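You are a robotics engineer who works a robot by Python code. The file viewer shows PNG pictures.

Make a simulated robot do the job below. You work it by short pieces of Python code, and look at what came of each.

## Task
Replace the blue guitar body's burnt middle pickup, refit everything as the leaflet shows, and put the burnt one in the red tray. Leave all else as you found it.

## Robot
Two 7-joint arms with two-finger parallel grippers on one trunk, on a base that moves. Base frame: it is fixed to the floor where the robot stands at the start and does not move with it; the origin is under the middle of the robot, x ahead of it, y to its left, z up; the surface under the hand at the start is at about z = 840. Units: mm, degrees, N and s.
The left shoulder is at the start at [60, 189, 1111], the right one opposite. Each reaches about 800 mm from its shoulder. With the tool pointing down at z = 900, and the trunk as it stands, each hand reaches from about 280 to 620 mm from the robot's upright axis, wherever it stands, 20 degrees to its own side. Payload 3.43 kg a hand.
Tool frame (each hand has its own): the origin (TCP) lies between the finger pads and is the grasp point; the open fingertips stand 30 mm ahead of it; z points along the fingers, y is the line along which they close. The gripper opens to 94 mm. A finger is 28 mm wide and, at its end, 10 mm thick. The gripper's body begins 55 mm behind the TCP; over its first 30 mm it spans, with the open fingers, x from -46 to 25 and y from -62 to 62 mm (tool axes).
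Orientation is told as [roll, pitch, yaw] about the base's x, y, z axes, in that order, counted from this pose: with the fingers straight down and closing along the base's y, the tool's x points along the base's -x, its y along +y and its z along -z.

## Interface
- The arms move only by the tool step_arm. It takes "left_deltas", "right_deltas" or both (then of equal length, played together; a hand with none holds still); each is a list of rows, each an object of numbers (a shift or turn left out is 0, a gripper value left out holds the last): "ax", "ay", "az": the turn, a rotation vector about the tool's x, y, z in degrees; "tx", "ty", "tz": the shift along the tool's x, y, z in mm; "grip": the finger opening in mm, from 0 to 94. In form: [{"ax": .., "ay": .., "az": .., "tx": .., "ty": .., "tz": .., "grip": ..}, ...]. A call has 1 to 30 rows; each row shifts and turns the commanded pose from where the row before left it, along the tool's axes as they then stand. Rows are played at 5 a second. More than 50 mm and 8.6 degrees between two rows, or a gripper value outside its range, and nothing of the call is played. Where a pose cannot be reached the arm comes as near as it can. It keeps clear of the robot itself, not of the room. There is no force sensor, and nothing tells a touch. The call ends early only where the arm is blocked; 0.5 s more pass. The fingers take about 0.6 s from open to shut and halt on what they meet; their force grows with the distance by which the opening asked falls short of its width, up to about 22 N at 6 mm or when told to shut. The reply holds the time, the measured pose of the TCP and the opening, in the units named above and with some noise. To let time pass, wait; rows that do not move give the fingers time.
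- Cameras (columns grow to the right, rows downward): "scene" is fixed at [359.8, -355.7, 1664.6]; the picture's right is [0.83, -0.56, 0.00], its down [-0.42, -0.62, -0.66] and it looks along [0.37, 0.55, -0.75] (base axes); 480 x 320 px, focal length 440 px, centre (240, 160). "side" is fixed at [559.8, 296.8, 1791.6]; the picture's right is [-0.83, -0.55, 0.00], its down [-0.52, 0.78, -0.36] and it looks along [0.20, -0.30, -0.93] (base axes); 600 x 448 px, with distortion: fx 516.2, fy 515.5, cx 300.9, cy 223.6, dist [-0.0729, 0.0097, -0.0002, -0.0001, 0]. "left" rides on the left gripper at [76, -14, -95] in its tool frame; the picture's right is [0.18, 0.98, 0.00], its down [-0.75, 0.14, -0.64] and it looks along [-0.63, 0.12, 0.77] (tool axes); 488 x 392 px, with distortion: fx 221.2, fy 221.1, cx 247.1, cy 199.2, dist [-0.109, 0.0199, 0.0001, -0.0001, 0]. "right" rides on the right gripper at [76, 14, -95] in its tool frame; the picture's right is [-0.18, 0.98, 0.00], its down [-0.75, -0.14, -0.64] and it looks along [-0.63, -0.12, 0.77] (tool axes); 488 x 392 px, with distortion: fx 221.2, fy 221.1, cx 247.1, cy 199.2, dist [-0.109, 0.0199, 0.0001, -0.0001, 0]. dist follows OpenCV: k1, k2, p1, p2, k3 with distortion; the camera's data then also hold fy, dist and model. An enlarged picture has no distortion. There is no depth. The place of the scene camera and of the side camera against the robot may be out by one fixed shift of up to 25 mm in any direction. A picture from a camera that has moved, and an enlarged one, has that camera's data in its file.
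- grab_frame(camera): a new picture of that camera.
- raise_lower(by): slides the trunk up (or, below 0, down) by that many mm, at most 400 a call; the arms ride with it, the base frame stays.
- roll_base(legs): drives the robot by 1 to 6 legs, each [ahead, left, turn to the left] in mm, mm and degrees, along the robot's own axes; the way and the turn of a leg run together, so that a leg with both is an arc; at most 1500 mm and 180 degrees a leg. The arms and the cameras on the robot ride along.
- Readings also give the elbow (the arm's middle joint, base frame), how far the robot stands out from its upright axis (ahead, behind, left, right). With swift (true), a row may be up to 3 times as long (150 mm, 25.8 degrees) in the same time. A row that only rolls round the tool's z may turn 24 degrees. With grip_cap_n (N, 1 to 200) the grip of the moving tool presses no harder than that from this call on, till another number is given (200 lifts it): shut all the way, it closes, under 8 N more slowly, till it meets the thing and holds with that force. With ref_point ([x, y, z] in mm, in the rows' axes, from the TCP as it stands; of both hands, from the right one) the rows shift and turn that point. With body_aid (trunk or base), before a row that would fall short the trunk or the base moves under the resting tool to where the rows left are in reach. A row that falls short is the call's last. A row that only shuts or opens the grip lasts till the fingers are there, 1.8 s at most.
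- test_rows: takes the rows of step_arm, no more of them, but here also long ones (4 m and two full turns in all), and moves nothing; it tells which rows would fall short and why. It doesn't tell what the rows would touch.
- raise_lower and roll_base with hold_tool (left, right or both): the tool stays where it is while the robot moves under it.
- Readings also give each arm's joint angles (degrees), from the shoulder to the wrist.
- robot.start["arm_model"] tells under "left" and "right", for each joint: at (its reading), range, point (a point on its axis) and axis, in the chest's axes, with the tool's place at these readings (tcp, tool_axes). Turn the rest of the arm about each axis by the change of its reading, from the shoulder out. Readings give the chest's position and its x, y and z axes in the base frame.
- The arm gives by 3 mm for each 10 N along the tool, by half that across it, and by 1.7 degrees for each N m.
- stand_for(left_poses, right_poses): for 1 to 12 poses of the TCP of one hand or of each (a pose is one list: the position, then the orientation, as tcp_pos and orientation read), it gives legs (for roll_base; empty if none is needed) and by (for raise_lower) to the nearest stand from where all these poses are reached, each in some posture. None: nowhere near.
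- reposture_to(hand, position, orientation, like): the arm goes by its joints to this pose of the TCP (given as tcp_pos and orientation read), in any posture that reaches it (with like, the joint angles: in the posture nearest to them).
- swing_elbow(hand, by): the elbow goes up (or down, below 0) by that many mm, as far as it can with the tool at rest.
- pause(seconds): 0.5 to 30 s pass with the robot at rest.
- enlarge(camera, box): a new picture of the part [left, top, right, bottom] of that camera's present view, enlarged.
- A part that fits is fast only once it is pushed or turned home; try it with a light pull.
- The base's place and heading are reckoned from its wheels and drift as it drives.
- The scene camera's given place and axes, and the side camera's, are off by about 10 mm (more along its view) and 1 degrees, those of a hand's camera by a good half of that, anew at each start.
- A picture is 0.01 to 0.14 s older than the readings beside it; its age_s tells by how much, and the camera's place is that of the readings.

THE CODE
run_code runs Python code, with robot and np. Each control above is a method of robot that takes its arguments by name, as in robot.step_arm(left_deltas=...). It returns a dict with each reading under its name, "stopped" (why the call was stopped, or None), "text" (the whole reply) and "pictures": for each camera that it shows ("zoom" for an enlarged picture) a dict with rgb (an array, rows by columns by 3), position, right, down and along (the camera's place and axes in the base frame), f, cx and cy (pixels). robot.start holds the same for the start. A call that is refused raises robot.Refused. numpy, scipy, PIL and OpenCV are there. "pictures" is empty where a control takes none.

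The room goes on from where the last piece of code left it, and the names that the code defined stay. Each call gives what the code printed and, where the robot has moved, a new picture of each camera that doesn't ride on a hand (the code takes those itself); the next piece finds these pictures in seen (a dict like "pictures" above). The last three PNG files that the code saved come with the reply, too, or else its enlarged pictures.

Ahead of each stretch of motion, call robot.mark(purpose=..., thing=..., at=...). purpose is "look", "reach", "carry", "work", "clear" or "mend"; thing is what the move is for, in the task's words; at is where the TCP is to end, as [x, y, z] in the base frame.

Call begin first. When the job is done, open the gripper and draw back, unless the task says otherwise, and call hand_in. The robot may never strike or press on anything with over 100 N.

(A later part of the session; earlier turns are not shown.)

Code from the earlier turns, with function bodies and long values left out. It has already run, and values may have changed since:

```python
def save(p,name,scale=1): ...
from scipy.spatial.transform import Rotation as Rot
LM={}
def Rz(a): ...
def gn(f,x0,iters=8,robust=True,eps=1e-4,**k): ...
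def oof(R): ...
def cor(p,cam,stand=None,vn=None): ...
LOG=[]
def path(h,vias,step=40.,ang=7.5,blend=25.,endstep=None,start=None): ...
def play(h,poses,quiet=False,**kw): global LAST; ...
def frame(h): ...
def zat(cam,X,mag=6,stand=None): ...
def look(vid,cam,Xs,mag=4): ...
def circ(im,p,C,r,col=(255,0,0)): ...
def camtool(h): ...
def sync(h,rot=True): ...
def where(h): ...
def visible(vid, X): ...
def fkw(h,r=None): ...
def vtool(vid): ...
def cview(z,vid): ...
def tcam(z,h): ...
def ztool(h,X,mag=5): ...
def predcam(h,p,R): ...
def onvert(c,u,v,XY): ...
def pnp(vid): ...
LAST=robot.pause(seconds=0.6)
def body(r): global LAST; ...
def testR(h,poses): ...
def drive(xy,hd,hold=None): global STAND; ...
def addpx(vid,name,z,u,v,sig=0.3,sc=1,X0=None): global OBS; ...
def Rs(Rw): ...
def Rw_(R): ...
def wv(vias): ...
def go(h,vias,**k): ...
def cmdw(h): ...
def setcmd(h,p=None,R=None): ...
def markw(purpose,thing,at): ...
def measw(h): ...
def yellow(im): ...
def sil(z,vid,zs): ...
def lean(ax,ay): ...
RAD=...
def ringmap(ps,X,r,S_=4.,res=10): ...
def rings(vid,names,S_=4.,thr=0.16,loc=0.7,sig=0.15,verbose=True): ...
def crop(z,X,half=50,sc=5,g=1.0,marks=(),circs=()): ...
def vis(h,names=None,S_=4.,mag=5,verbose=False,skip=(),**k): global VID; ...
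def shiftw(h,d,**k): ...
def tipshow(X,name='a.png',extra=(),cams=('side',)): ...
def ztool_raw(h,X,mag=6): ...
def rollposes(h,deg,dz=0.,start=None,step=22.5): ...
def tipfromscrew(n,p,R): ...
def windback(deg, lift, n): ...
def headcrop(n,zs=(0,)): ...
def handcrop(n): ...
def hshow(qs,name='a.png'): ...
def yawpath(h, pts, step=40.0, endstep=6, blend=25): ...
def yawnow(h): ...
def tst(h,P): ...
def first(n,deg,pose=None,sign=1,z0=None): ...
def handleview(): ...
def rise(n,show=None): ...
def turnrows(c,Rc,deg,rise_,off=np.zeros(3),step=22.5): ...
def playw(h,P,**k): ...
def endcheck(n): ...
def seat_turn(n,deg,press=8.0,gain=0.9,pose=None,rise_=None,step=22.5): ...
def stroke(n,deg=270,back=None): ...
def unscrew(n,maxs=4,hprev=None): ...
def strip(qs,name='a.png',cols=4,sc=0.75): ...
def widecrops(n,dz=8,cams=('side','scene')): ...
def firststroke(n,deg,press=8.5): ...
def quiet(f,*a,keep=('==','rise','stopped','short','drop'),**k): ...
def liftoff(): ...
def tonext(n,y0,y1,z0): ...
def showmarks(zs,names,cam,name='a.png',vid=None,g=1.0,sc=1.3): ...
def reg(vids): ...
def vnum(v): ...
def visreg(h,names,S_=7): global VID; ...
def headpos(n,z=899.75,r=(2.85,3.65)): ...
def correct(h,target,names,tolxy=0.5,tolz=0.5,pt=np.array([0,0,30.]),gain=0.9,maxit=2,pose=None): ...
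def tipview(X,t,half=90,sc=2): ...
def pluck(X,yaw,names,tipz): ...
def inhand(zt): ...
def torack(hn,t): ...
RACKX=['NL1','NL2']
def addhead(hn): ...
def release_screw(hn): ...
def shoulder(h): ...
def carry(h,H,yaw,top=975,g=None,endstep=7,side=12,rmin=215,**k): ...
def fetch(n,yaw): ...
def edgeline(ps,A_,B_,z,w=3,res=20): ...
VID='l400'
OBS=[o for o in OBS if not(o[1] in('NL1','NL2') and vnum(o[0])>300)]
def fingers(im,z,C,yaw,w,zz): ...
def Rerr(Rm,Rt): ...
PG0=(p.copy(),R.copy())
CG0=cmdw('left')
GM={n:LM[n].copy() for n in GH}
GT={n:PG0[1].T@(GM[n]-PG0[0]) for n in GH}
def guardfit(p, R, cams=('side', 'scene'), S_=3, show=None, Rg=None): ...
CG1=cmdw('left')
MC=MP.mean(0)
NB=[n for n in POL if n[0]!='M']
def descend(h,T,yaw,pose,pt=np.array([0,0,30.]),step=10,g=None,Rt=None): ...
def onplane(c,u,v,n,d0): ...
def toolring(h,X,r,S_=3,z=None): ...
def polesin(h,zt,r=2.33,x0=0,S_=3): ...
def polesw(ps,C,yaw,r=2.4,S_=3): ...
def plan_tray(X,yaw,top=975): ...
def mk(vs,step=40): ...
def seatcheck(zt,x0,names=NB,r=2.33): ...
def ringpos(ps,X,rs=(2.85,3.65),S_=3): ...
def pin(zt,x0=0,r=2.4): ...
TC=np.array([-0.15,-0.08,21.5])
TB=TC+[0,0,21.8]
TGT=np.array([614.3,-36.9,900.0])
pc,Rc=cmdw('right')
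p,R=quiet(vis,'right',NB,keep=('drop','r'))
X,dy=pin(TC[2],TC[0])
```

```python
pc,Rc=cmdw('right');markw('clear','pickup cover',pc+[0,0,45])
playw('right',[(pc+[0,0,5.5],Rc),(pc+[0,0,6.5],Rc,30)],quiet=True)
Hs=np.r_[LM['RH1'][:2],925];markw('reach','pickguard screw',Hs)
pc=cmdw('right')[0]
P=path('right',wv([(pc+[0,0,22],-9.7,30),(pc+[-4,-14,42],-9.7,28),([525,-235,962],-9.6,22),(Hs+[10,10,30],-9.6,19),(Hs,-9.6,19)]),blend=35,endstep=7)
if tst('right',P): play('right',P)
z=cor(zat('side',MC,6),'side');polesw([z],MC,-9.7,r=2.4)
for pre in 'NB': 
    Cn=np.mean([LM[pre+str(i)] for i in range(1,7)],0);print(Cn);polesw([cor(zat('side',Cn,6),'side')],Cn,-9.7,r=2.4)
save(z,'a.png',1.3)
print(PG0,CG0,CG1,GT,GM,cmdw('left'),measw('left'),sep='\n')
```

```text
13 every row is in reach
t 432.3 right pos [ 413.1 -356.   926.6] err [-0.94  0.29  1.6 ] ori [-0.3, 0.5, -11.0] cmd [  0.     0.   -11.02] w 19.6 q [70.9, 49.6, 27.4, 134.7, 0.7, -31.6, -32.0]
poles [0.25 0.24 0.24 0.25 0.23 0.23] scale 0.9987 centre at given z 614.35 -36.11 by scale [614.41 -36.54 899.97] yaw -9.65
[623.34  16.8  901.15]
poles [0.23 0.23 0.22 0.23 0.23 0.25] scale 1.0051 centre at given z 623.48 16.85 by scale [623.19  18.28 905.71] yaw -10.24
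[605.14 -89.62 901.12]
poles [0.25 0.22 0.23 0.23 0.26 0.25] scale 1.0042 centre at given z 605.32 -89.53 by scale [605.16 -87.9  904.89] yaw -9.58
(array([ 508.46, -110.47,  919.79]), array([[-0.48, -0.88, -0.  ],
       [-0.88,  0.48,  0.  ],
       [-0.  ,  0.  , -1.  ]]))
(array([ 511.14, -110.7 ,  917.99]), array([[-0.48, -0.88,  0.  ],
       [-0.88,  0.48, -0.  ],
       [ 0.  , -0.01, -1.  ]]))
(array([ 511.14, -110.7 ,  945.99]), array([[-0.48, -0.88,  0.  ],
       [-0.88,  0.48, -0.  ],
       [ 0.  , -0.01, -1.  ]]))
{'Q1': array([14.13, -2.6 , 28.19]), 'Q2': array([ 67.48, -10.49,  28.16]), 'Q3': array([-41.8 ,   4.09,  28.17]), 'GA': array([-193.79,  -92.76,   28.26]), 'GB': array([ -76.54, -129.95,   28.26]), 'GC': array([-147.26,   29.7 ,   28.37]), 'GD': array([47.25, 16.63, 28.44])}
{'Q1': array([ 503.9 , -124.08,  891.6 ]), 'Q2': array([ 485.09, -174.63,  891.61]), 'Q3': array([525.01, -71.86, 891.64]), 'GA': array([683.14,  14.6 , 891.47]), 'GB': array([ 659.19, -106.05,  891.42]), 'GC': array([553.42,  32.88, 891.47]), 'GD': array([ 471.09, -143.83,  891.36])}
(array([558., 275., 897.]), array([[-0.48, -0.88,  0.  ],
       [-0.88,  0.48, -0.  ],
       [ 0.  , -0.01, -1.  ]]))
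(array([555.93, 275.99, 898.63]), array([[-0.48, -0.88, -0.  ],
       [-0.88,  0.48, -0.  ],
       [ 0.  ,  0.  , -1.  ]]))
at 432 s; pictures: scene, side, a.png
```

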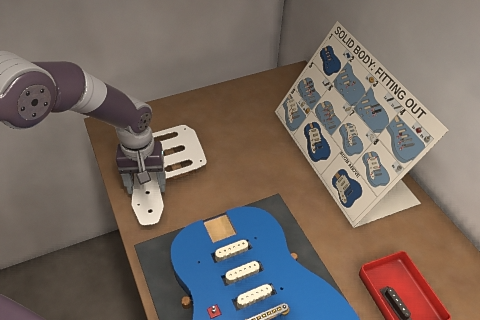

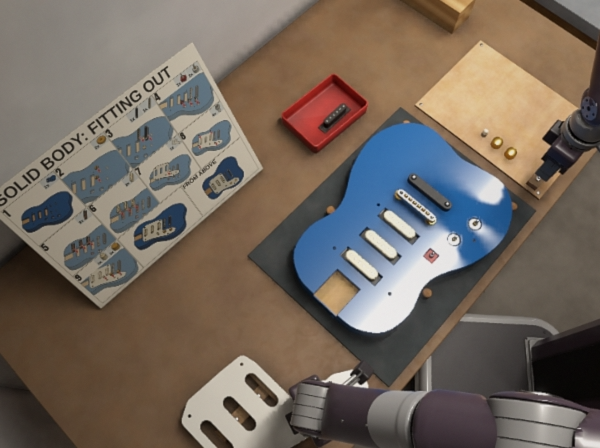

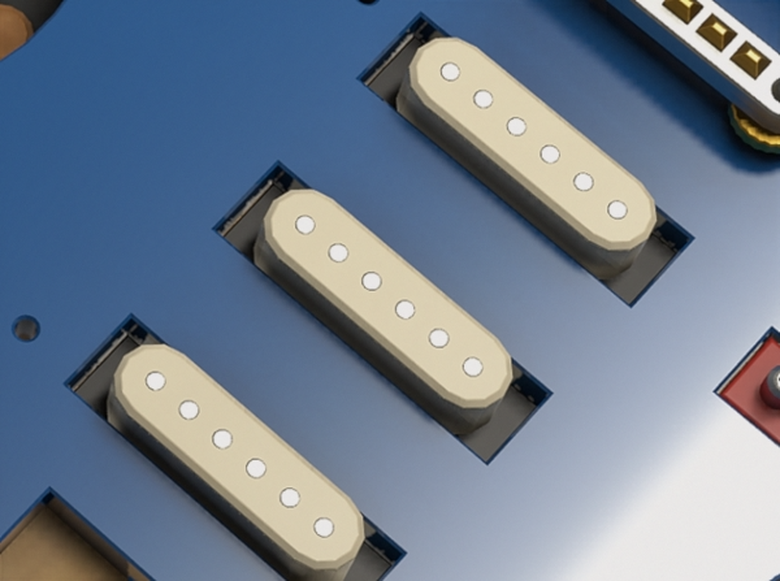

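```python
pl,Rl=measw('left');print(pl,oof(Rl))
obs=guardfit(pl,Rl,show='a.png',S_=4)
for n in('Q1','Q2','Q3','GC','GD'):
    X,s=toolring('left',GT[n],RAD[n],3);print(n,X-GT[n],'%.2f'%s)
save(frame('left'),'c.png',2)
print(RAD)
```

```text
[555.93 275.99 898.63] [ 0.11  0.12 61.23]
side GA [-1.32  0.66] 0.37 | side GB [-0.84  0.54] 0.56 | scene GA [-1.92 -0.45] 0.41 | scene GB [-1.16  0.  ] 0.38 | scene GD [-0.7   0.26] 0.38 | 
Q1 [-0.23 -0.17  0.  ] 0.17
Q2 [ 0.53 -0.14  0.  ] 0.17
Q3 [0.18 0.05 0.  ] 0.21
GC [-1.92  2.04  0.  ] 0.04
GD [ 0.05 -0.07  0.  ] 0.33
{'B6': 2.33, 'B5': 2.33, 'B4': 2.33, 'B3': 2.33, 'B2': 2.33, 'B1': 2.33, 'M6': 2.33, 'M5': 2.33, 'M4': 2.33, 'M3': 2.33, 'M2': 2.33, 'M1': 2.33, 'N6': 2.33, 'N5': 2.33, 'N4': 2.33, 'N3': 2.33, 'N2': 2.33, 'N1': 2.33, 'P1': 2.4, 'P2': 2.4, 'P3': 2.4, 'P4': 2.4, 'P5': 2.4, 'P6': 2.4, 'H1': 2.88, 'H2': 2.88, 'H3': 2.88, 'H4': 2.88, 'Q1': 5.8, 'Q2': 5.8, 'Q3': 5.8, 'SA': 2.85, 'SB': 2.85, 'SC': 2.85, 'SD': 2.85, 'NL1': 3.9, 'NL2': 3.9, 'RH4': 2.85, 'RH3': 2.85, 'RH2': 2.85, 'RH1': 2.85, 'GA': 2.9, 'GB': 2.9, 'GC': 2.9, 'GD': 2.9, 'T1': 2.9, 'T2': 2.9, 'DA': 3.4, 'DB': 2.6, 'DC': 3.4, 'DD': 3.4}
at 432 s; pictures: a.png, c.png
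```

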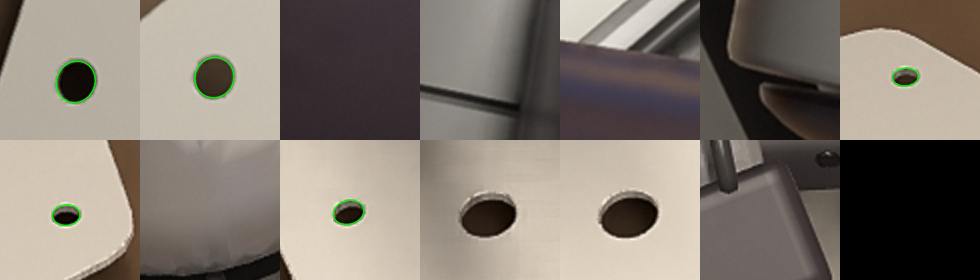

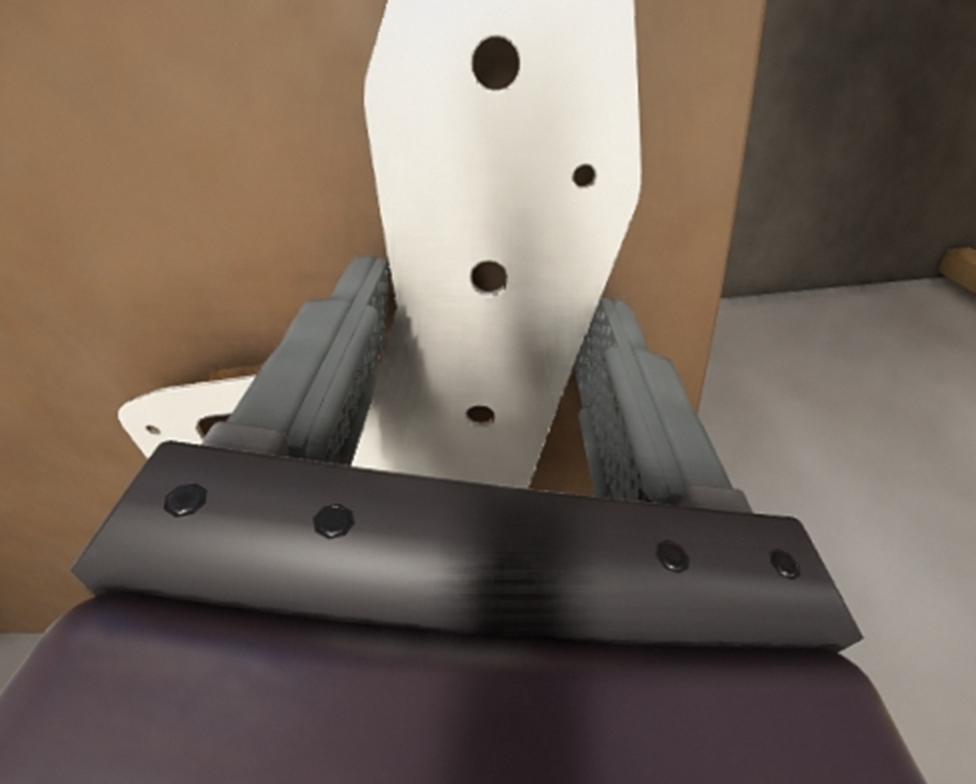

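```python
markw('carry','pickguard',PG0[0])
pc,Rc=cmdw('left');Hg=CG1[0].copy()
P=path('left',wv([(pc+[0,0,42],Rc),(pc+[-4,-25,64],Rc),(Hg+[2,16,15],Rc),(Hg,Rc)]),step=32,blend=30,endstep=5)
if tst('left',P): play('left',P)
pl,Rl=measw('left');print(pl,oof(Rl),pl-PG0[0])
obs=guardfit(pl,Rl,show='a.png',S_=4)
save(frame('left'),'c.png',2)
```

```text
16 every row is in reach
t 436.0 left pos [ 509.4 -118.8  946.5] err [-3.59 -0.86  0.51] ori [0.1, 0.1, 59.9] cmd [-0.3   0.   59.64] w 63.4 q [-55.9, 47.1, 38.6, 61.5, 0.3, 32.7, 86.9]
[ 507.58 -111.31  945.86] [ 0.06  0.14 61.26] [-0.88 -0.84 26.07]
side GA [-0.25  0.78] 0.50 | side GB [0.16 0.51] 0.55 | side GC [-0.42  0.4 ] 0.52 | scene GA [-0.62  0.59] 0.41 | scene GB [0.01 0.69] 0.39 |
at 436 s; pictures: scene, side, a.png, c.png
```

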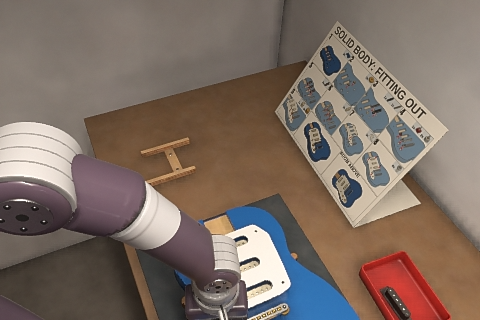

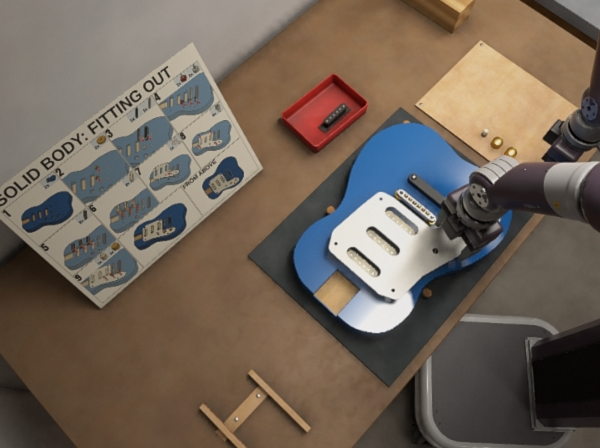

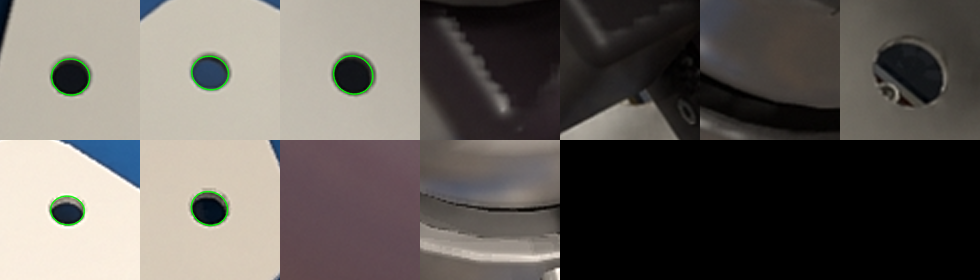

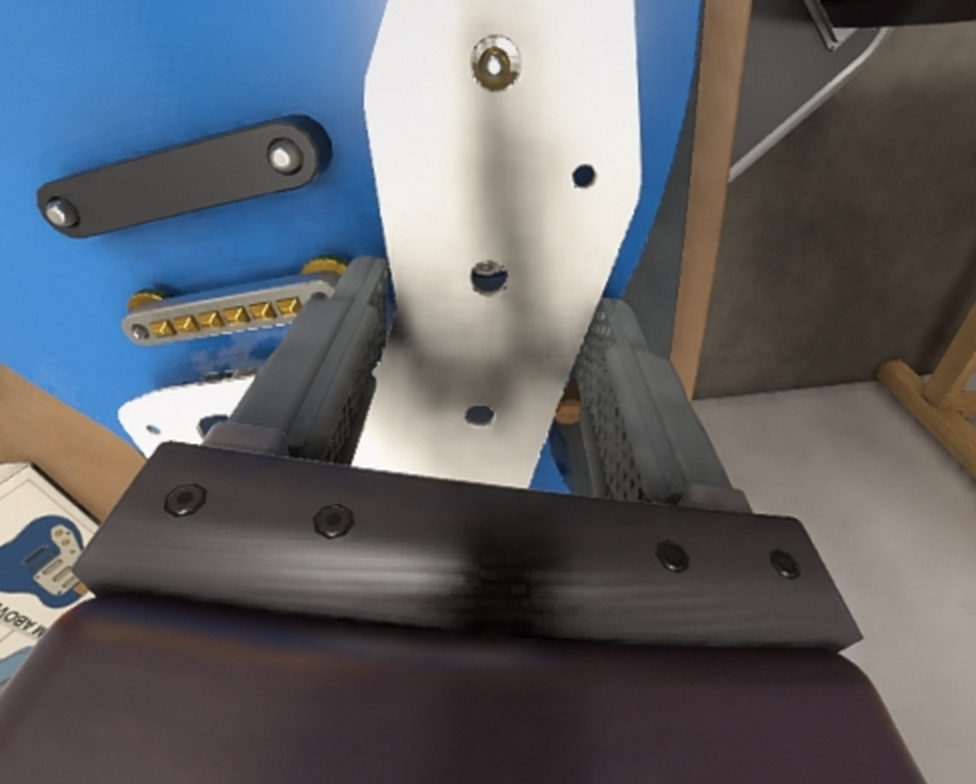

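```python
def gerr(show=None,S_=4):
    pl,Rl=measw('left');obs=quiet(guardfit,pl,Rl,show=show,S_=S_,keep=())
    c0=np.array([600.,-50,0])
    def f(x):
        Rg=Rot.from_rotvec(np.radians(x[3:6])).as_matrix();r=[]
        for c,n,z,X in obs:
            Y=c0+Rg@(GM[n]-c0-[0,0,891.5])+[0,0,891.5]+x[:3];o=z['position'];Yp=o+(Y-o)*(X[2]-o[2])/(Y[2]-o[2]);r+=list((Yp-X)[:2]/0.25)
        Y=c0+Rg@(PG0[0]-c0-[0,0,891.5])+[0,0,891.5]+x[:3];r+=list((Y-pl)/[0.7,0.7,0.5])
        r+=list(np.degrees(Rot.from_matrix(Rg@PG0[1]@Rl.T).as_rotvec())/[0.25,0.25,0.3])
        return np.array(r)
    s=gn(f,np.r_[pl-PG0[0],0,0,0]);x=s.x;Rg=Rot.from_rotvec(np.radians(x[3:6])).as_matrix()
    print([(c,n) for c,n,z,X in obs],'rms %.2f'%np.sqrt(np.mean(s.fun**2)));print('guard offset',x[:3],'rot',x[3:])
    D={n:c0+Rg@(GM[n]-c0-[0,0,891.5])+[0,0,891.5]+x[:3]-GM[n] for n in('GA','GB','GC','GD')};print(D)
    Y=c0+Rg@(PG0[0]-c0-[0,0,891.5])+[0,0,891.5]+x[:3];return Y-PG0[0],x[3:]
dT,dR=gerr()
pc,Rc=cmdw('left');Rn=Rot.from_rotvec(np.radians(-dR*[0,0,0.8])).as_matrix()@Rc
go('left',[(pc+[-dT[0],-dT[1],-5],Rn),(pc+[-dT[0],-dT[1],13.5-dT[2]],Rn)],step=5,endstep=4,blend=3)
dT,dR=gerr('a.png');print(dT)
```

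```text
[('side', 'GA'), ('side', 'GB'), ('side', 'GC'), ('scene', 'GA'), ('scene', 'GB')] rms 0.35
guard offset [-1.13 -0.35 25.71] rot [-0.25  0.06  0.27]
{'GA': array([-1.43,  0.03, 25.33]), 'GB': array([-0.87, -0.08, 25.89]), 'GC': array([-1.52, -0.57, 25.39]), 'GD': array([-0.69, -0.95, 26.27])}
t 437.0 left pos [ 511.8 -117.1  934.9] err [-2.02  0.2   1.48] ori [-0.1, 0.0, 59.3] cmd [-0.3   0.   59.42] w 63.4 q [-55.8, 49.1, 38.6, 60.3, 0.0, 31.7, 86.5]
[('side', 'GA'), ('side', 'GB'), ('side', 'GC'), ('scene', 'GA'), ('scene', 'GB')] rms 0.68
guard offset [ 0.76  0.11 14.27] rot [-0.34 -0.02 -0.27]
{'GA': array([ 1.06, -0.28, 13.93]), 'GB': array([ 0.49, -0.17, 14.62]), 'GC': array([ 1.15,  0.33, 13.77]), 'GD': array([ 0.31,  0.73, 14.77])}
[ 0.46  0.72 14.59]
at 437 s; pictures: scene, side, a.png
```

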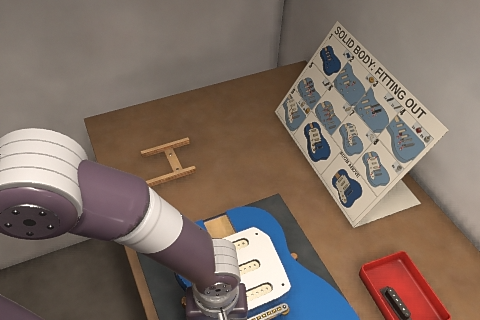

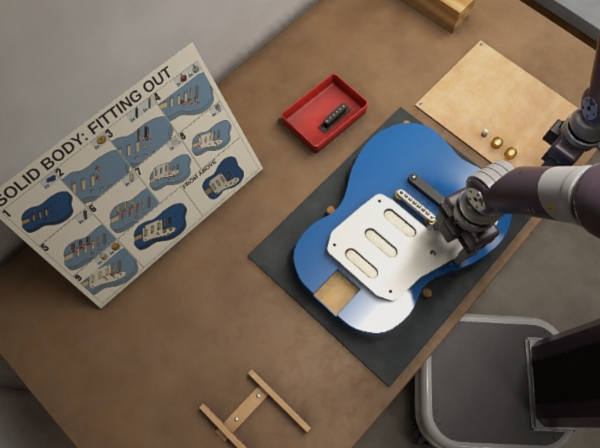

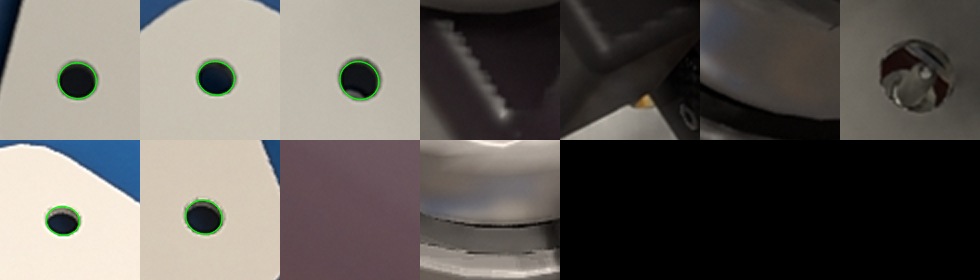

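```python
pc,Rc=cmdw('left');Rn=Rot.from_rotvec(np.radians([0.15,0,0.12])).as_matrix()@Rc
go('left',[(pc+[-0.5,-0.5,-2],Rn),(pc+[-0.5,-0.5,-11],Rn)],step=4,endstep=3.5,blend=2)
dT,dR=gerr('a.png');print(dT)
save(zat('side',[612,-40,895],4),'b.png',1.5)
```

```text
t 438.0 left pos [ 512.5 -118.1  923.7] err [-0.81 -0.31  1.28] ori [-0.1, 0.0, 59.3] cmd [-0.23 -0.13 59.54] w 63.4 q [-55.8, 51.0, 38.5, 59.2, 0.0, 31.1, 86.5]
[('side', 'GA'), ('side', 'GB'), ('side', 'GC'), ('side', 'Q3'), ('scene', 'GA'), ('scene', 'GB')] rms 0.61
guard offset [ 0.87 -0.01  3.06] rot [-0.26 -0.02 -0.16]
{'GA': array([ 1.05, -0.24,  2.8 ]), 'GB': array([ 0.71, -0.17,  3.33]), 'GC': array([1.1 , 0.12, 2.67]), 'GD': array([0.61, 0.35, 3.42])}
[0.69 0.37 3.29]
at 438 s; pictures: scene, side, a.png, b.png
```

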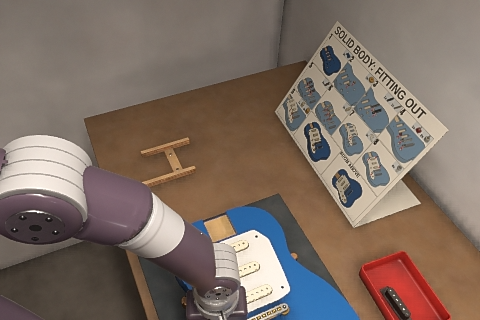

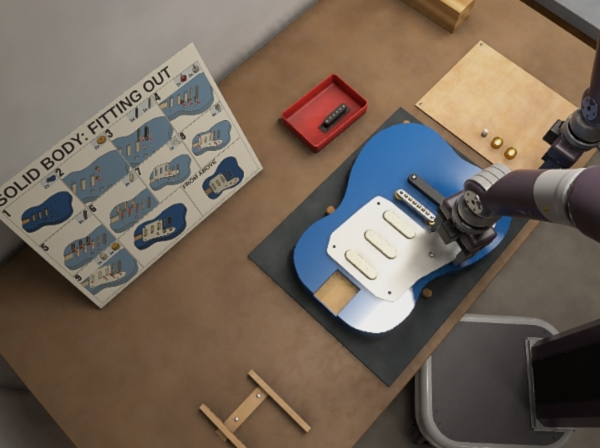

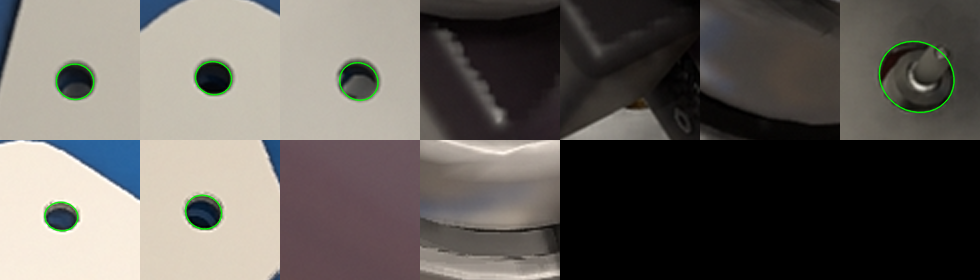

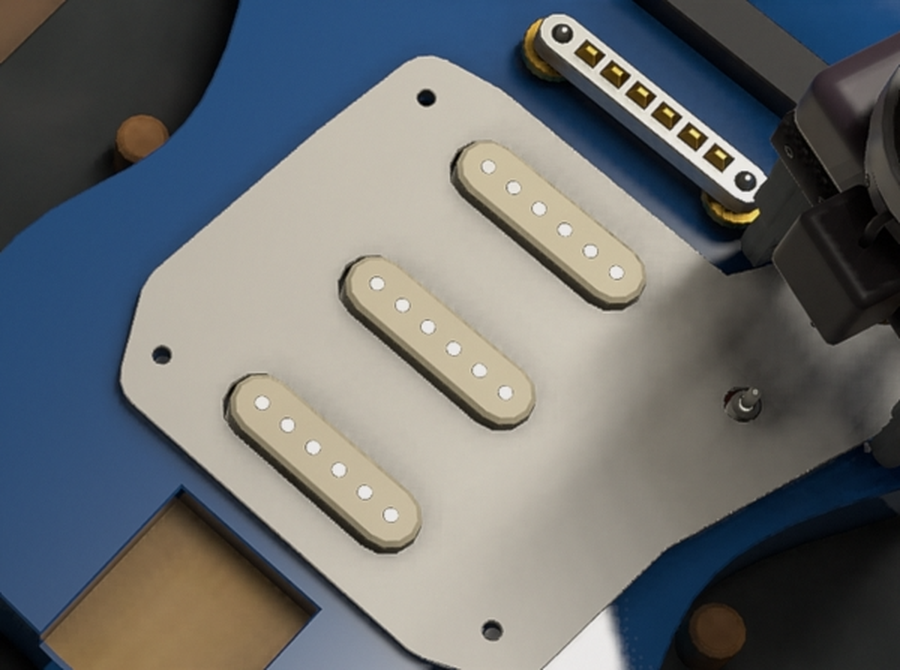

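```python
pc,Rc=cmdw('left');Rn=Rot.from_rotvec(np.radians([0.1,0,0.12])).as_matrix()@Rc
playw('left',[(pc+[-1.3,-0.3,-0.5],Rn),(pc+[-1.4,-0.3,-2.2],Rn)])
dT,dR=gerr('a.png');print(dT)
```

```text
t 438.7 left pos [ 509.6 -117.5  923.2] err [-2.31  0.56  2.98] ori [-0.2, -0.1, 59.3] cmd [-0.18 -0.22 59.66] w 63.4 q [-55.9, 50.9, 38.8, 59.4, 0.0, 30.7, 86.7]
[('side', 'GA'), ('side', 'GB'), ('side', 'GC'), ('scene', 'GA'), ('scene', 'GB')] rms 0.54
guard offset [-1.   -0.06  1.86] rot [-0.36 -0.06 -0.23]
{'GA': array([-0.74, -0.4 ,  1.54]), 'GB': array([-1.23, -0.3 ,  2.28]), 'GC': array([-0.66,  0.12,  1.3 ]), 'GD': array([-1.38,  0.46,  2.33])}
[-1.27  0.49  2.15]
at 439 s; pictures: scene, side, a.png
```

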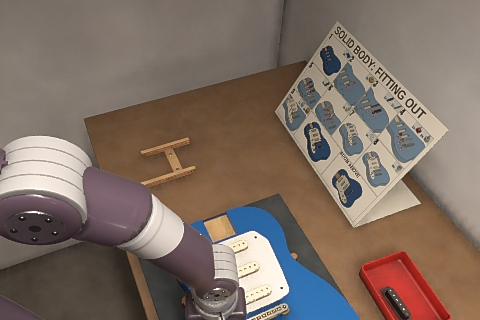

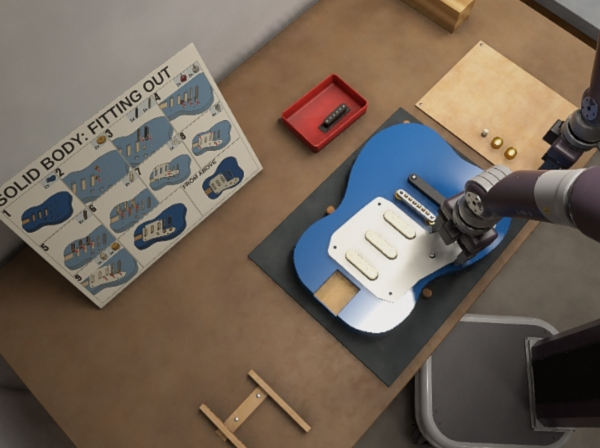

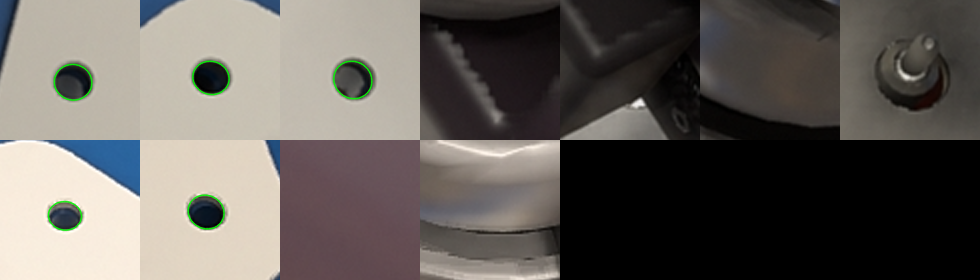

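```python
pc,Rc=cmdw('left');Rn=Rot.from_rotvec(np.radians([0.0,0,0.2])).as_matrix()@Rc
playw('left',[(pc+[0.8,-0.3,-0.8],Rn),(pc+[0.8,-0.3,-2.4],Rn)])
dT,dR=gerr('a.png');print(dT)
```

```text
t 439.3 left pos [ 509.7 -117.5  920. ] err [-3.    0.88  2.18] ori [0.0, -0.2, 59.8] cmd [-0.18 -0.22 59.86] w 63.6 q [-55.9, 51.5, 38.5, 58.9, -0.3, 30.8, 87.4]
[('side', 'GA'), ('side', 'GB'), ('side', 'GC'), ('scene', 'GA'), ('scene', 'GB')] rms 0.44
guard offset [-1.09  0.76 -0.3 ] rot [-0.01  0.    0.31]
{'GA': array([-1.44,  1.21, -0.31]), 'GB': array([-0.78,  1.08, -0.29]), 'GC': array([-1.53,  0.51, -0.31]), 'GD': array([-0.58,  0.07, -0.29])}
[-0.76  0.27 -0.29]
at 439 s; pictures: scene, side, a.png
```

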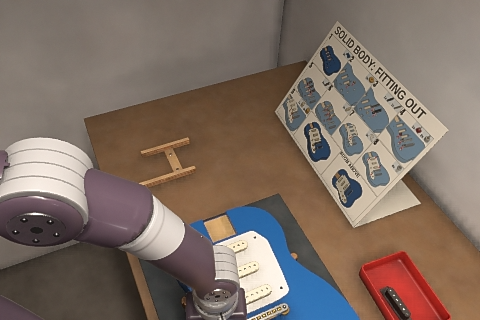

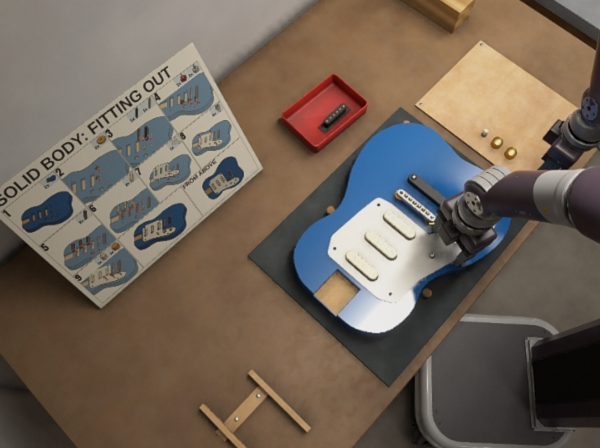

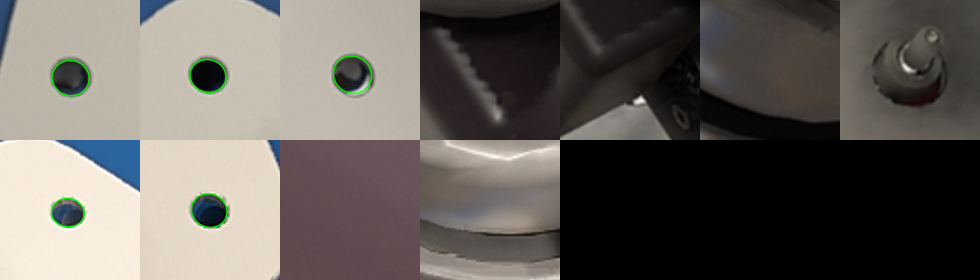

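```python
markw('work','pickguard',PG0[0])
def gnudge(d,yaw):
    pc,Rc=cmdw('left');Rn=Rz(yaw)@Rc
    playw('left',[(pc+d,Rn)]);return gerr('a.png')
dT,dR=gnudge([0.8,-0.35,0.3],-0.25);print(dT)
```

```text
t 439.8 left pos [ 510.4 -117.8  919.6] err [-3.09  0.95  1.48] ori [0.0, -0.2, 60.1] cmd [-0.18 -0.22 59.61] w 63.6 q [-55.9, 51.7, 38.4, 58.7, -0.2, 31.1, 87.4]
[('side', 'GA'), ('side', 'GB'), ('side', 'GC'), ('scene', 'GA'), ('scene', 'GB')] rms 0.42
guard offset [-0.31  0.38 -0.25] rot [-0.12  0.05  0.36]
{'GA': array([-0.72,  0.9 , -0.46]), 'GB': array([ 0.04,  0.76, -0.19]), 'GC': array([-0.83,  0.08, -0.37]), 'GD': array([ 0.29, -0.43,  0.06])}
[ 0.1  -0.14 -0.04]
at 440 s; pictures: scene, side, a.png
```

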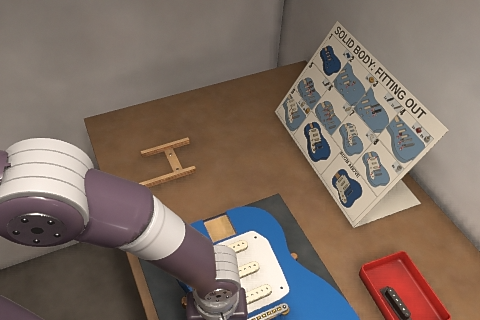

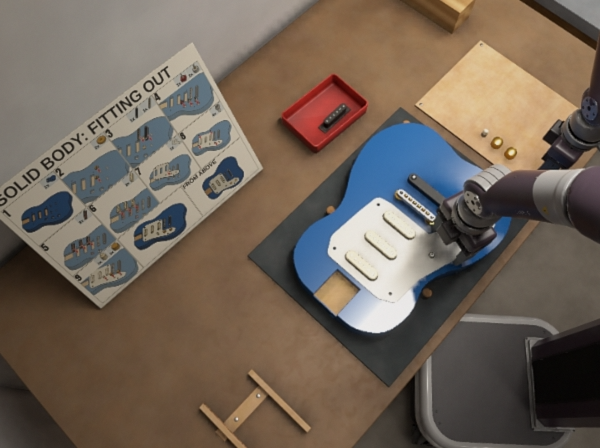

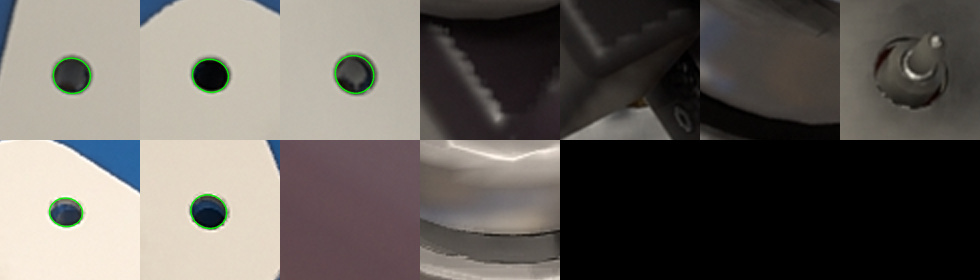

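```python
dT,dR=gnudge([0,0,0],-0.35);print(dT)
```

```text
t 440.2 left pos [ 510.7 -117.7  919.5] err [-2.79  1.05  1.38] ori [0.0, -0.1, 59.5] cmd [-0.18 -0.22 59.26] w 63.5 q [-55.9, 51.8, 38.3, 58.6, -0.1, 31.2, 86.9]
[('side', 'GA'), ('side', 'GB'), ('side', 'GC'), ('scene', 'GA'), ('scene', 'GB')] rms 0.48
guard offset [ 0.17 -0.17 -0.32] rot [-0.09 -0.01 -0.01]
{'GA': array([ 0.18, -0.18, -0.39]), 'GB': array([ 0.17, -0.18, -0.22]), 'GC': array([ 0.19, -0.16, -0.45]), 'GD': array([ 0.16, -0.15, -0.2 ])}
[ 0.16 -0.11 -0.25]
at 440 s; pictures: scene, side, a.png
```

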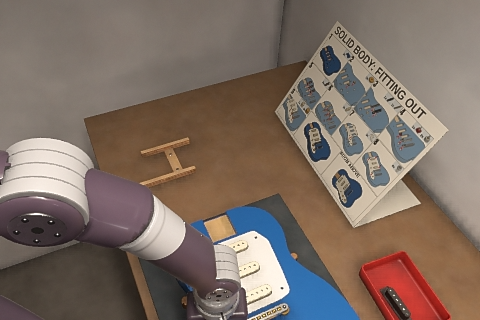

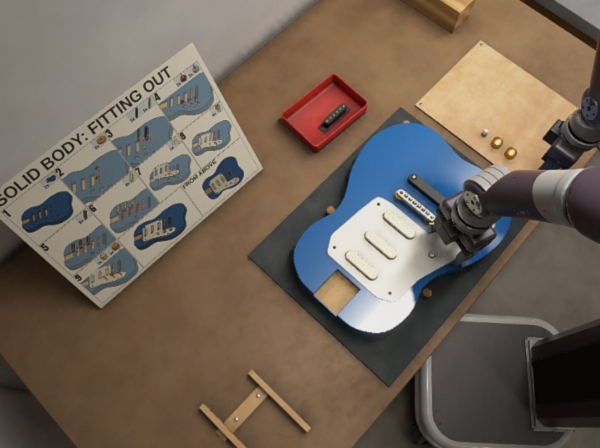

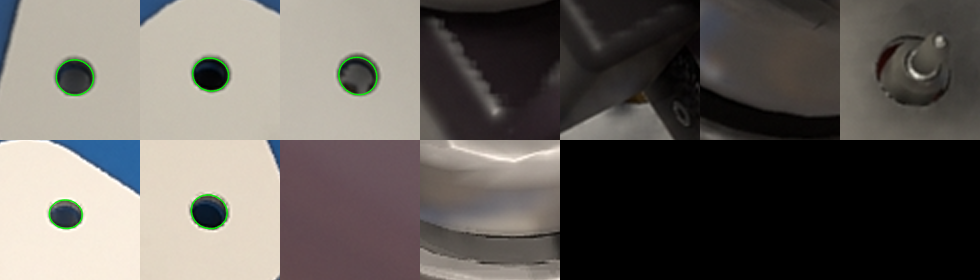

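```python
pc,Rc=cmdw('left');markw('clear','pickguard',pc+[0,0,50])
playw('left',[(pc,Rc,68.5)])
dT,dR=gerr('a.png')
for l in LOG[::25]: print(l.get('t'),l.get('left_tcp_pos'),l.get('left_orientation'),l.get('robot x, y, heading'),l.get('chest position'))
save(frame('left'),'c.png',1.5)
```

```text
t 441.0 left pos [ 510.7 -117.6  919.7] err [-2.79  1.15  1.58] ori [0.1, -0.2, 59.4] cmd [-0.18 -0.22 59.26] w 68.6 q [-55.9, 51.9, 38.2, 58.5, 0.0, 31.4, 86.7]
[('side', 'GA'), ('side', 'GB'), ('side', 'GC'), ('scene', 'GA'), ('scene', 'GB')] rms 0.45
guard offset [ 0.42 -0.32 -0.27] rot [-0.07  0.08 -0.13]
{'GA': array([ 0.57, -0.52, -0.46]), 'GB': array([ 0.29, -0.46, -0.29]), 'GC': array([ 0.61, -0.22, -0.3 ]), 'GD': array([ 0.2 , -0.02,  0.02])}
2.5 [462.0, 168.4, 1051.4] [0.0, 0.0, 0.0] [0.7, 0.4, -0.1] [2.4, 0.7, 1110.8]
45.4 [512.3, 132.0, 1331.4] [0.1, 0.1, 28.7] [187.1, -236.7, 28.7] [190.2, -237.6, 1389.6]
112.6 [406.5, 266.9, 1331.3] [0.0, 0.1, 28.8] [81.3, -103.2, 29.0] [83.4, -101.5, 1401.4]
190.3 [404.7, 267.2, 1330.5] [0.0, 0.1, 28.8] [81.3, -103.2, 29.0] [82.1, -101.3, 1405.6]
283.2 [406.5, 266.4, 1331.2] [0.1, 0.1, 28.8] [81.3, -103.2, 29.0] [83.5, -103.9, 1420.9]
325.6 [469.0, 266.0, 1180.4] [0.1, 0.1, 28.6] [146.5, -103.3, 28.5] [146.2, -101.8, 1269.0]
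357.8 [509.2, -116.9, 923.0] [0.3, 0.1, 59.8] [146.5, -103.3, 28.5] [146.9, -104.6, 1270.5]
401.0 [566.7, 267.7, 899.4] [0.0, 0.1, 59.9] [146.5, -103.3, 28.5] [147.0, -103.6, 1275.1]
440.2 [510.7, -117.7, 919.5] [0.0, -0.1, 59.5] [146.5, -103.3, 28.5] [146.8, -105.1, 1275.8]
at 441 s; pictures: scene, side, a.png, c.png
```

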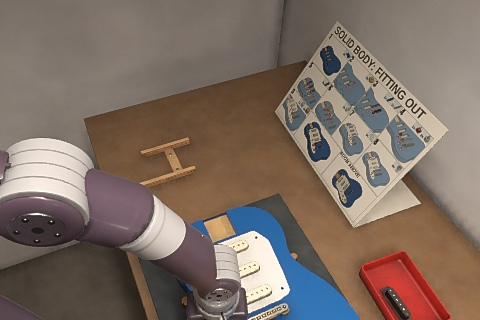

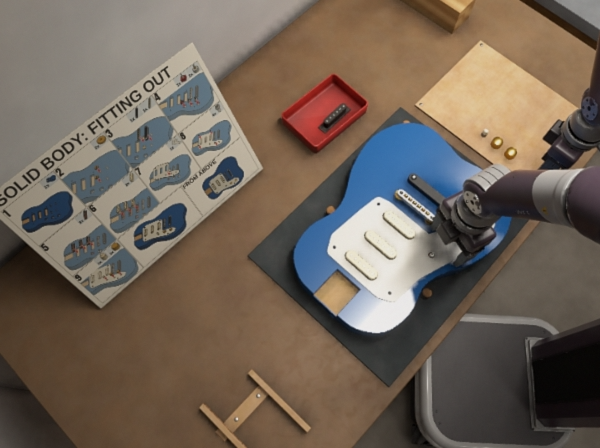

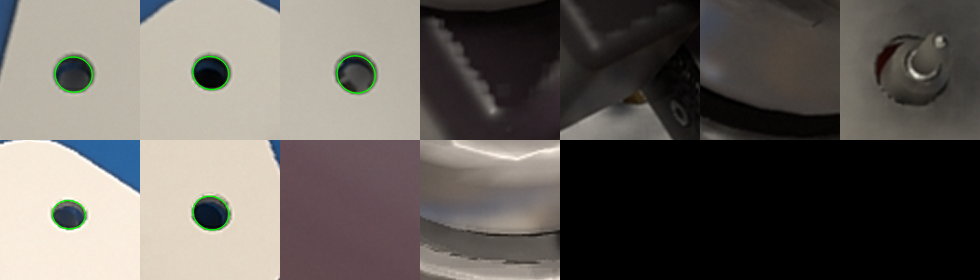

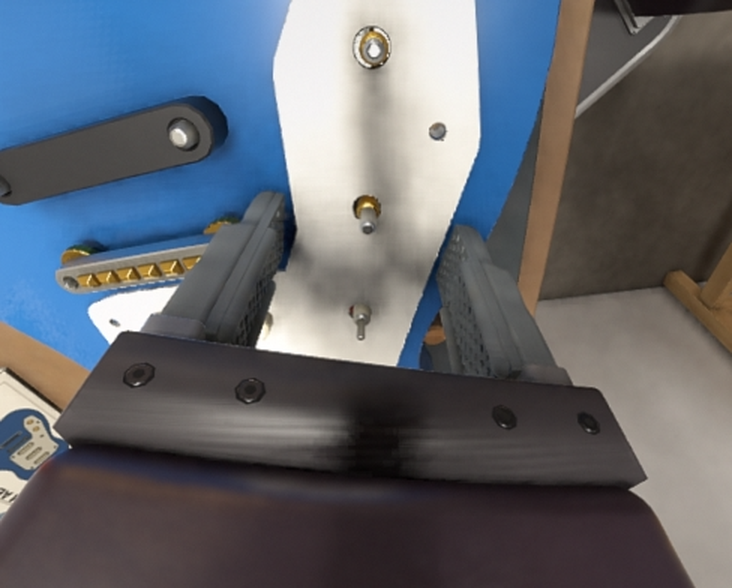

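```python
pc,Rc=cmdw('left');PL=np.array([460.,260,1060]);markw('clear','pickguard',PL)
P=path('left',wv([(pc+[0,0,40],Rc,68.5),(pc+[-3,25,75],Rc,70),(PL,35,70)]),blend=25,endstep=12)
if tst('left',P): play('left',P)
def gholes(cams=('side','scene'),names=('GA','GB','GC','GD','Q1','Q2','Q3')):
    ims=[]
    for c in cams:
        for n in names:
            z=cor(zat(c,GM[n],6),c);d,s=ringpos([z],GM[n],(RAD[n],),2.5);print(c,n,d,'%.2f'%s,end=' | ')
            ims.append(crop(z,GM[n],half=25,sc=4,g=.7,circs=[(GM[n]+np.r_[d,0],RAD[n])])['rgb'])
        print()
    k=len(names);save(np.vstack([np.hstack(ims[i:i+k]) for i in range(0,len(ims),k)]),'a.png')
gholes()
for k in 'ABCD': print(k,LM['G'+k],LM['D'+k],LM['S'+k])
```

```text
13 every row is in reach
t 444.0 left pos [ 467.9  254.4 1062. ] err [-3.16  0.49  2.  ] ori [-0.2, 0.2, 33.6] cmd [ 0.    0.   33.58] w 69.6 q [-4.1, 20.7, 41.3, 83.0, 0.5, 35.2, 8.7]
side GA [ 0.61 -0.38] 0.55 | side GB [ 0.45 -0.32] 0.46 | side GC [ 0.53 -0.06] 0.47 | side GD [0.33 0.21] 0.53 | side Q1 [ 0.43 -0.17] 0.26 | side Q2 [0.27 0.11] 0.29 | side Q3 [ 0.57 -0.07] 0.40 | 
scene GA [ 0.21 -0.71] 0.44 | scene GB [ 0.09 -0.59] 0.44 | scene GC [ 0.4  -0.34] 0.42 | scene GD [2.5 2.5] 0.00 | scene Q1 [2.5 2.5] 0.00 | scene Q2 [2.5 2.5] 0.00 | scene Q3 [0.46 0.04] 0.28 | 
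A [683.14  14.6  891.47] [683.17  14.66 888.9 ] [682.81  14.69 895.49]
B [ 659.19 -106.05  891.42] [ 659.32 -105.69  888.9 ] [ 659.18 -105.96  895.53]
C [553.42  32.88 891.47] [553.32  32.74 888.9 ] [553.09  32.9  895.58]
D [ 471.09 -143.83  891.36] [ 471.2  -143.98  888.9 ] [ 471.12 -143.78  895.57]
at 444 s; pictures: scene, side, a.png
```

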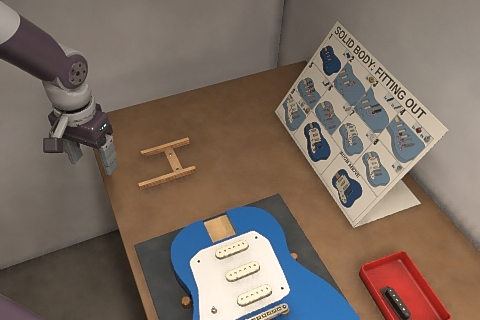

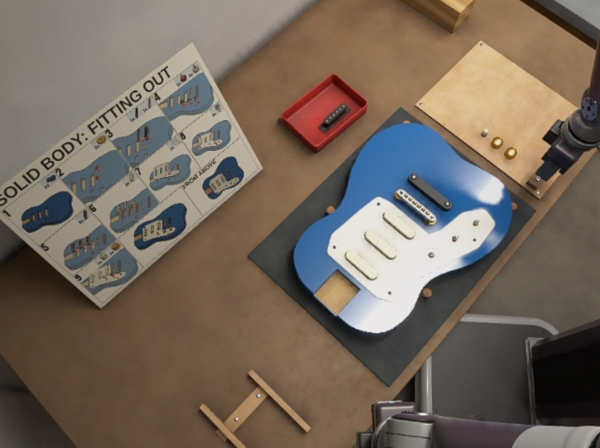

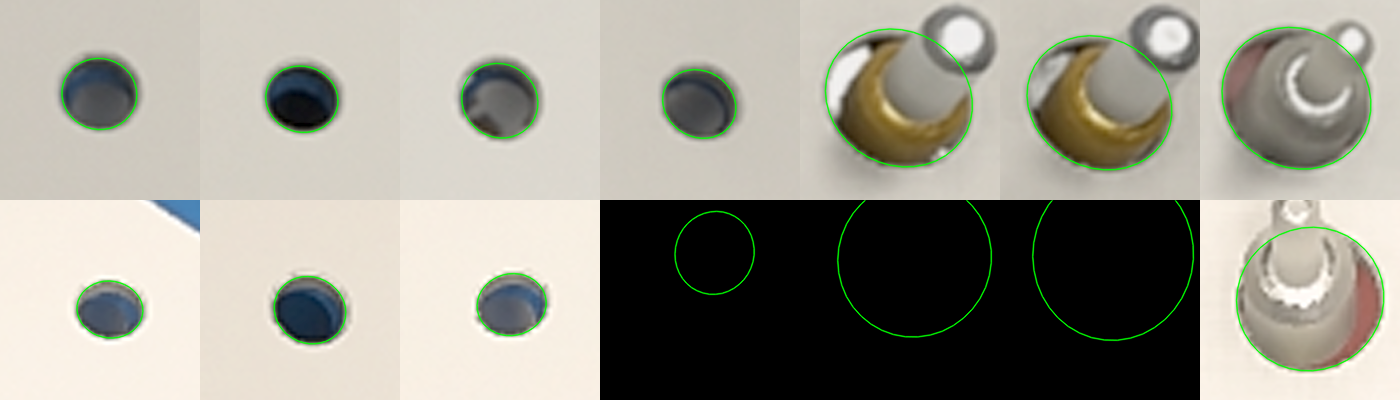

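```python
RK=list(RACKX)
p,R=vis('right',RK,verbose=True)
X=LM['RH1'].copy();zz=cview(zat('right',X,6),VID);d,s=ringpos([zz],X);print(d,s)
save(frame('right'),'c.png',1.5);save(crop(zz,X,half=70,sc=3,g=.8,circs=[(X+np.r_[d,0],3.65),(X+np.r_[d,0]-[0,0,4.15],4.5)]),'a.png')
```

```text
NL2(-1.18,-0.10|0.17) RH4(-1.22,0.00|0.35) RH3(-1.34,-0.33|0.35) RH2(-1.53,-0.32|0.32) RH1(-1.67,-0.75|0.18) 
r365 5 rms 0.69 vn [ 0.6   0.88 -0.51 -0.12  0.13  0.1 ] tool [ 417.39 -351.74  926.13] [-0.17  0.28 -9.55]
[-0.15 -0.15] 0.36101930138263705
at 444 s; pictures: c.png, a.png
```

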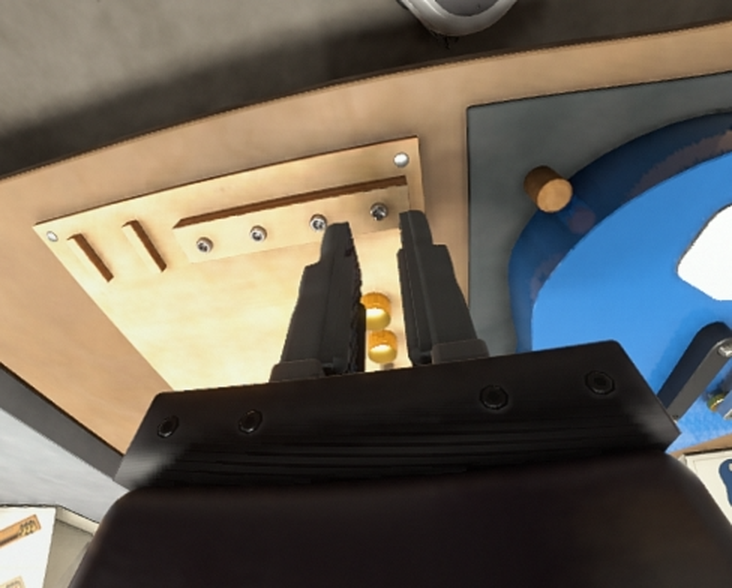

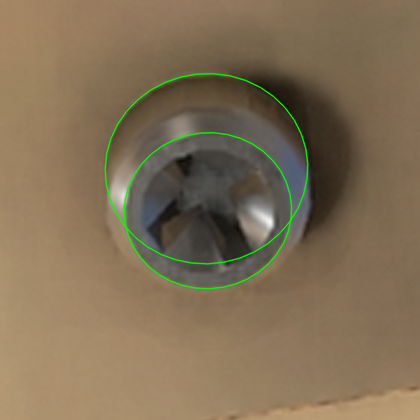

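```python
PT=np.array([0,0,27.7])
def ontorack(hn,pose,yaw=-9.6):
    X=LM['R'+hn].copy();markw('reach','pickguard screw',X+[0,0,27.7])
    descend('right',X,yaw,pose,pt=PT,step=12,g=17)
    return correct('right',X,RK,tolxy=1.2,tolz=0.7,pt=PT,maxit=1)
p,R=ontorack('H1',(p,R));print(p,[o[1] for o in OBS if o[0]==VID],R.T@(LM['RH1']-p),measw('right')[0],cmdw('right')[0])
save(ztool('right',[0,0,28],5),'a.png',1.3)
```

```text
err [ 0.11 -0.59 -1.39] [-0.05 -0.12 -9.62]
err [ 0.55 -0.54 -0.36] [-0.04  0.01 -9.55]
[ 417.58 -350.88  890.78] ['NL2', 'RH4', 'RH3'] [-0.64 -0.44 28.07] [ 417.71 -351.79  890.65] [ 418.92 -351.39  888.04]
at 446 s; pictures: scene, side, a.png
```

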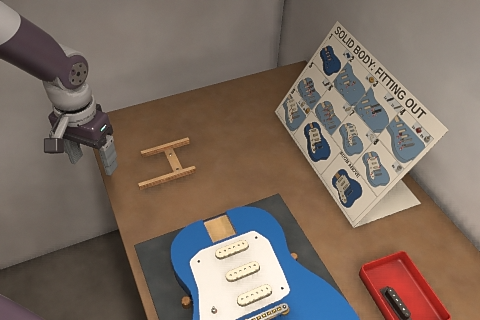

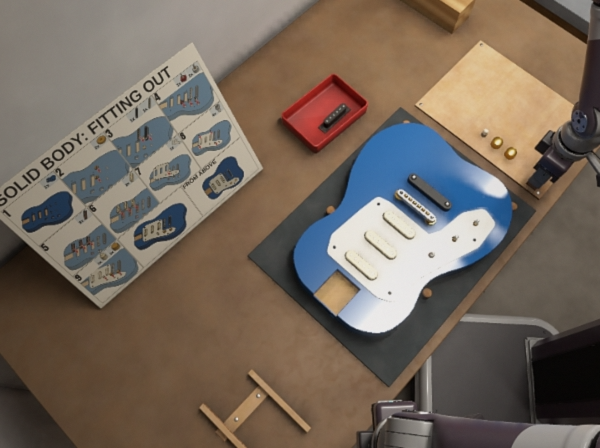

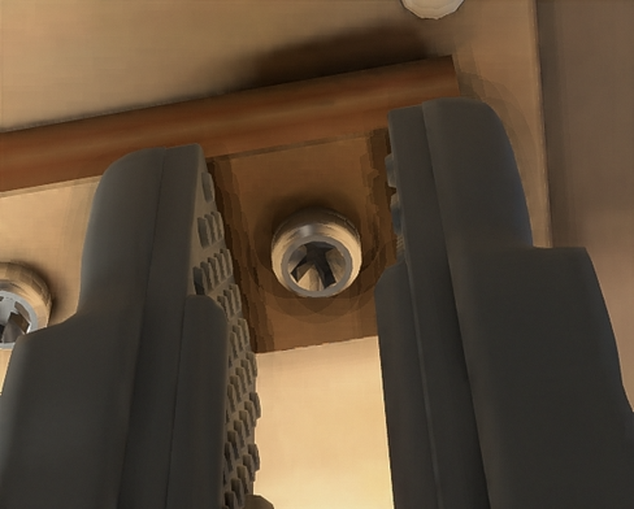

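```python
def takescrew(hn,dz=-0.8):
    pc,Rc=cmdw('right');playw('right',[(pc+[0,0,dz],Rc,0)],quiet=True)
    p,R=quiet(vis,'right',[n for n in RK if n!='R'+hn],keep=('drop',));zt=p[2]-LM['R'+hn][2];print('zt',zt,'w',LAST['right_gripper_width'])
    RK.remove('R'+hn);RK.append(hn)
    markw('carry','pickguard screw',p+[0,0,20])
    shiftw('right',[0,0,19],step=8,endstep=8,quiet=True);print('w',LAST['right_gripper_width'])
    return inhand(zt)
t,im=takescrew('H1');save(im,'a.png',2);save(ztool('right',[0,0,32],6),'b.png',1.5)
```

```text
zt 27.16433227800701 w 7.9
w 7.9
head in tool [-0.2  -0.1  27.16] score 0.32
at 447 s; pictures: scene, side, a.png, b.png
```

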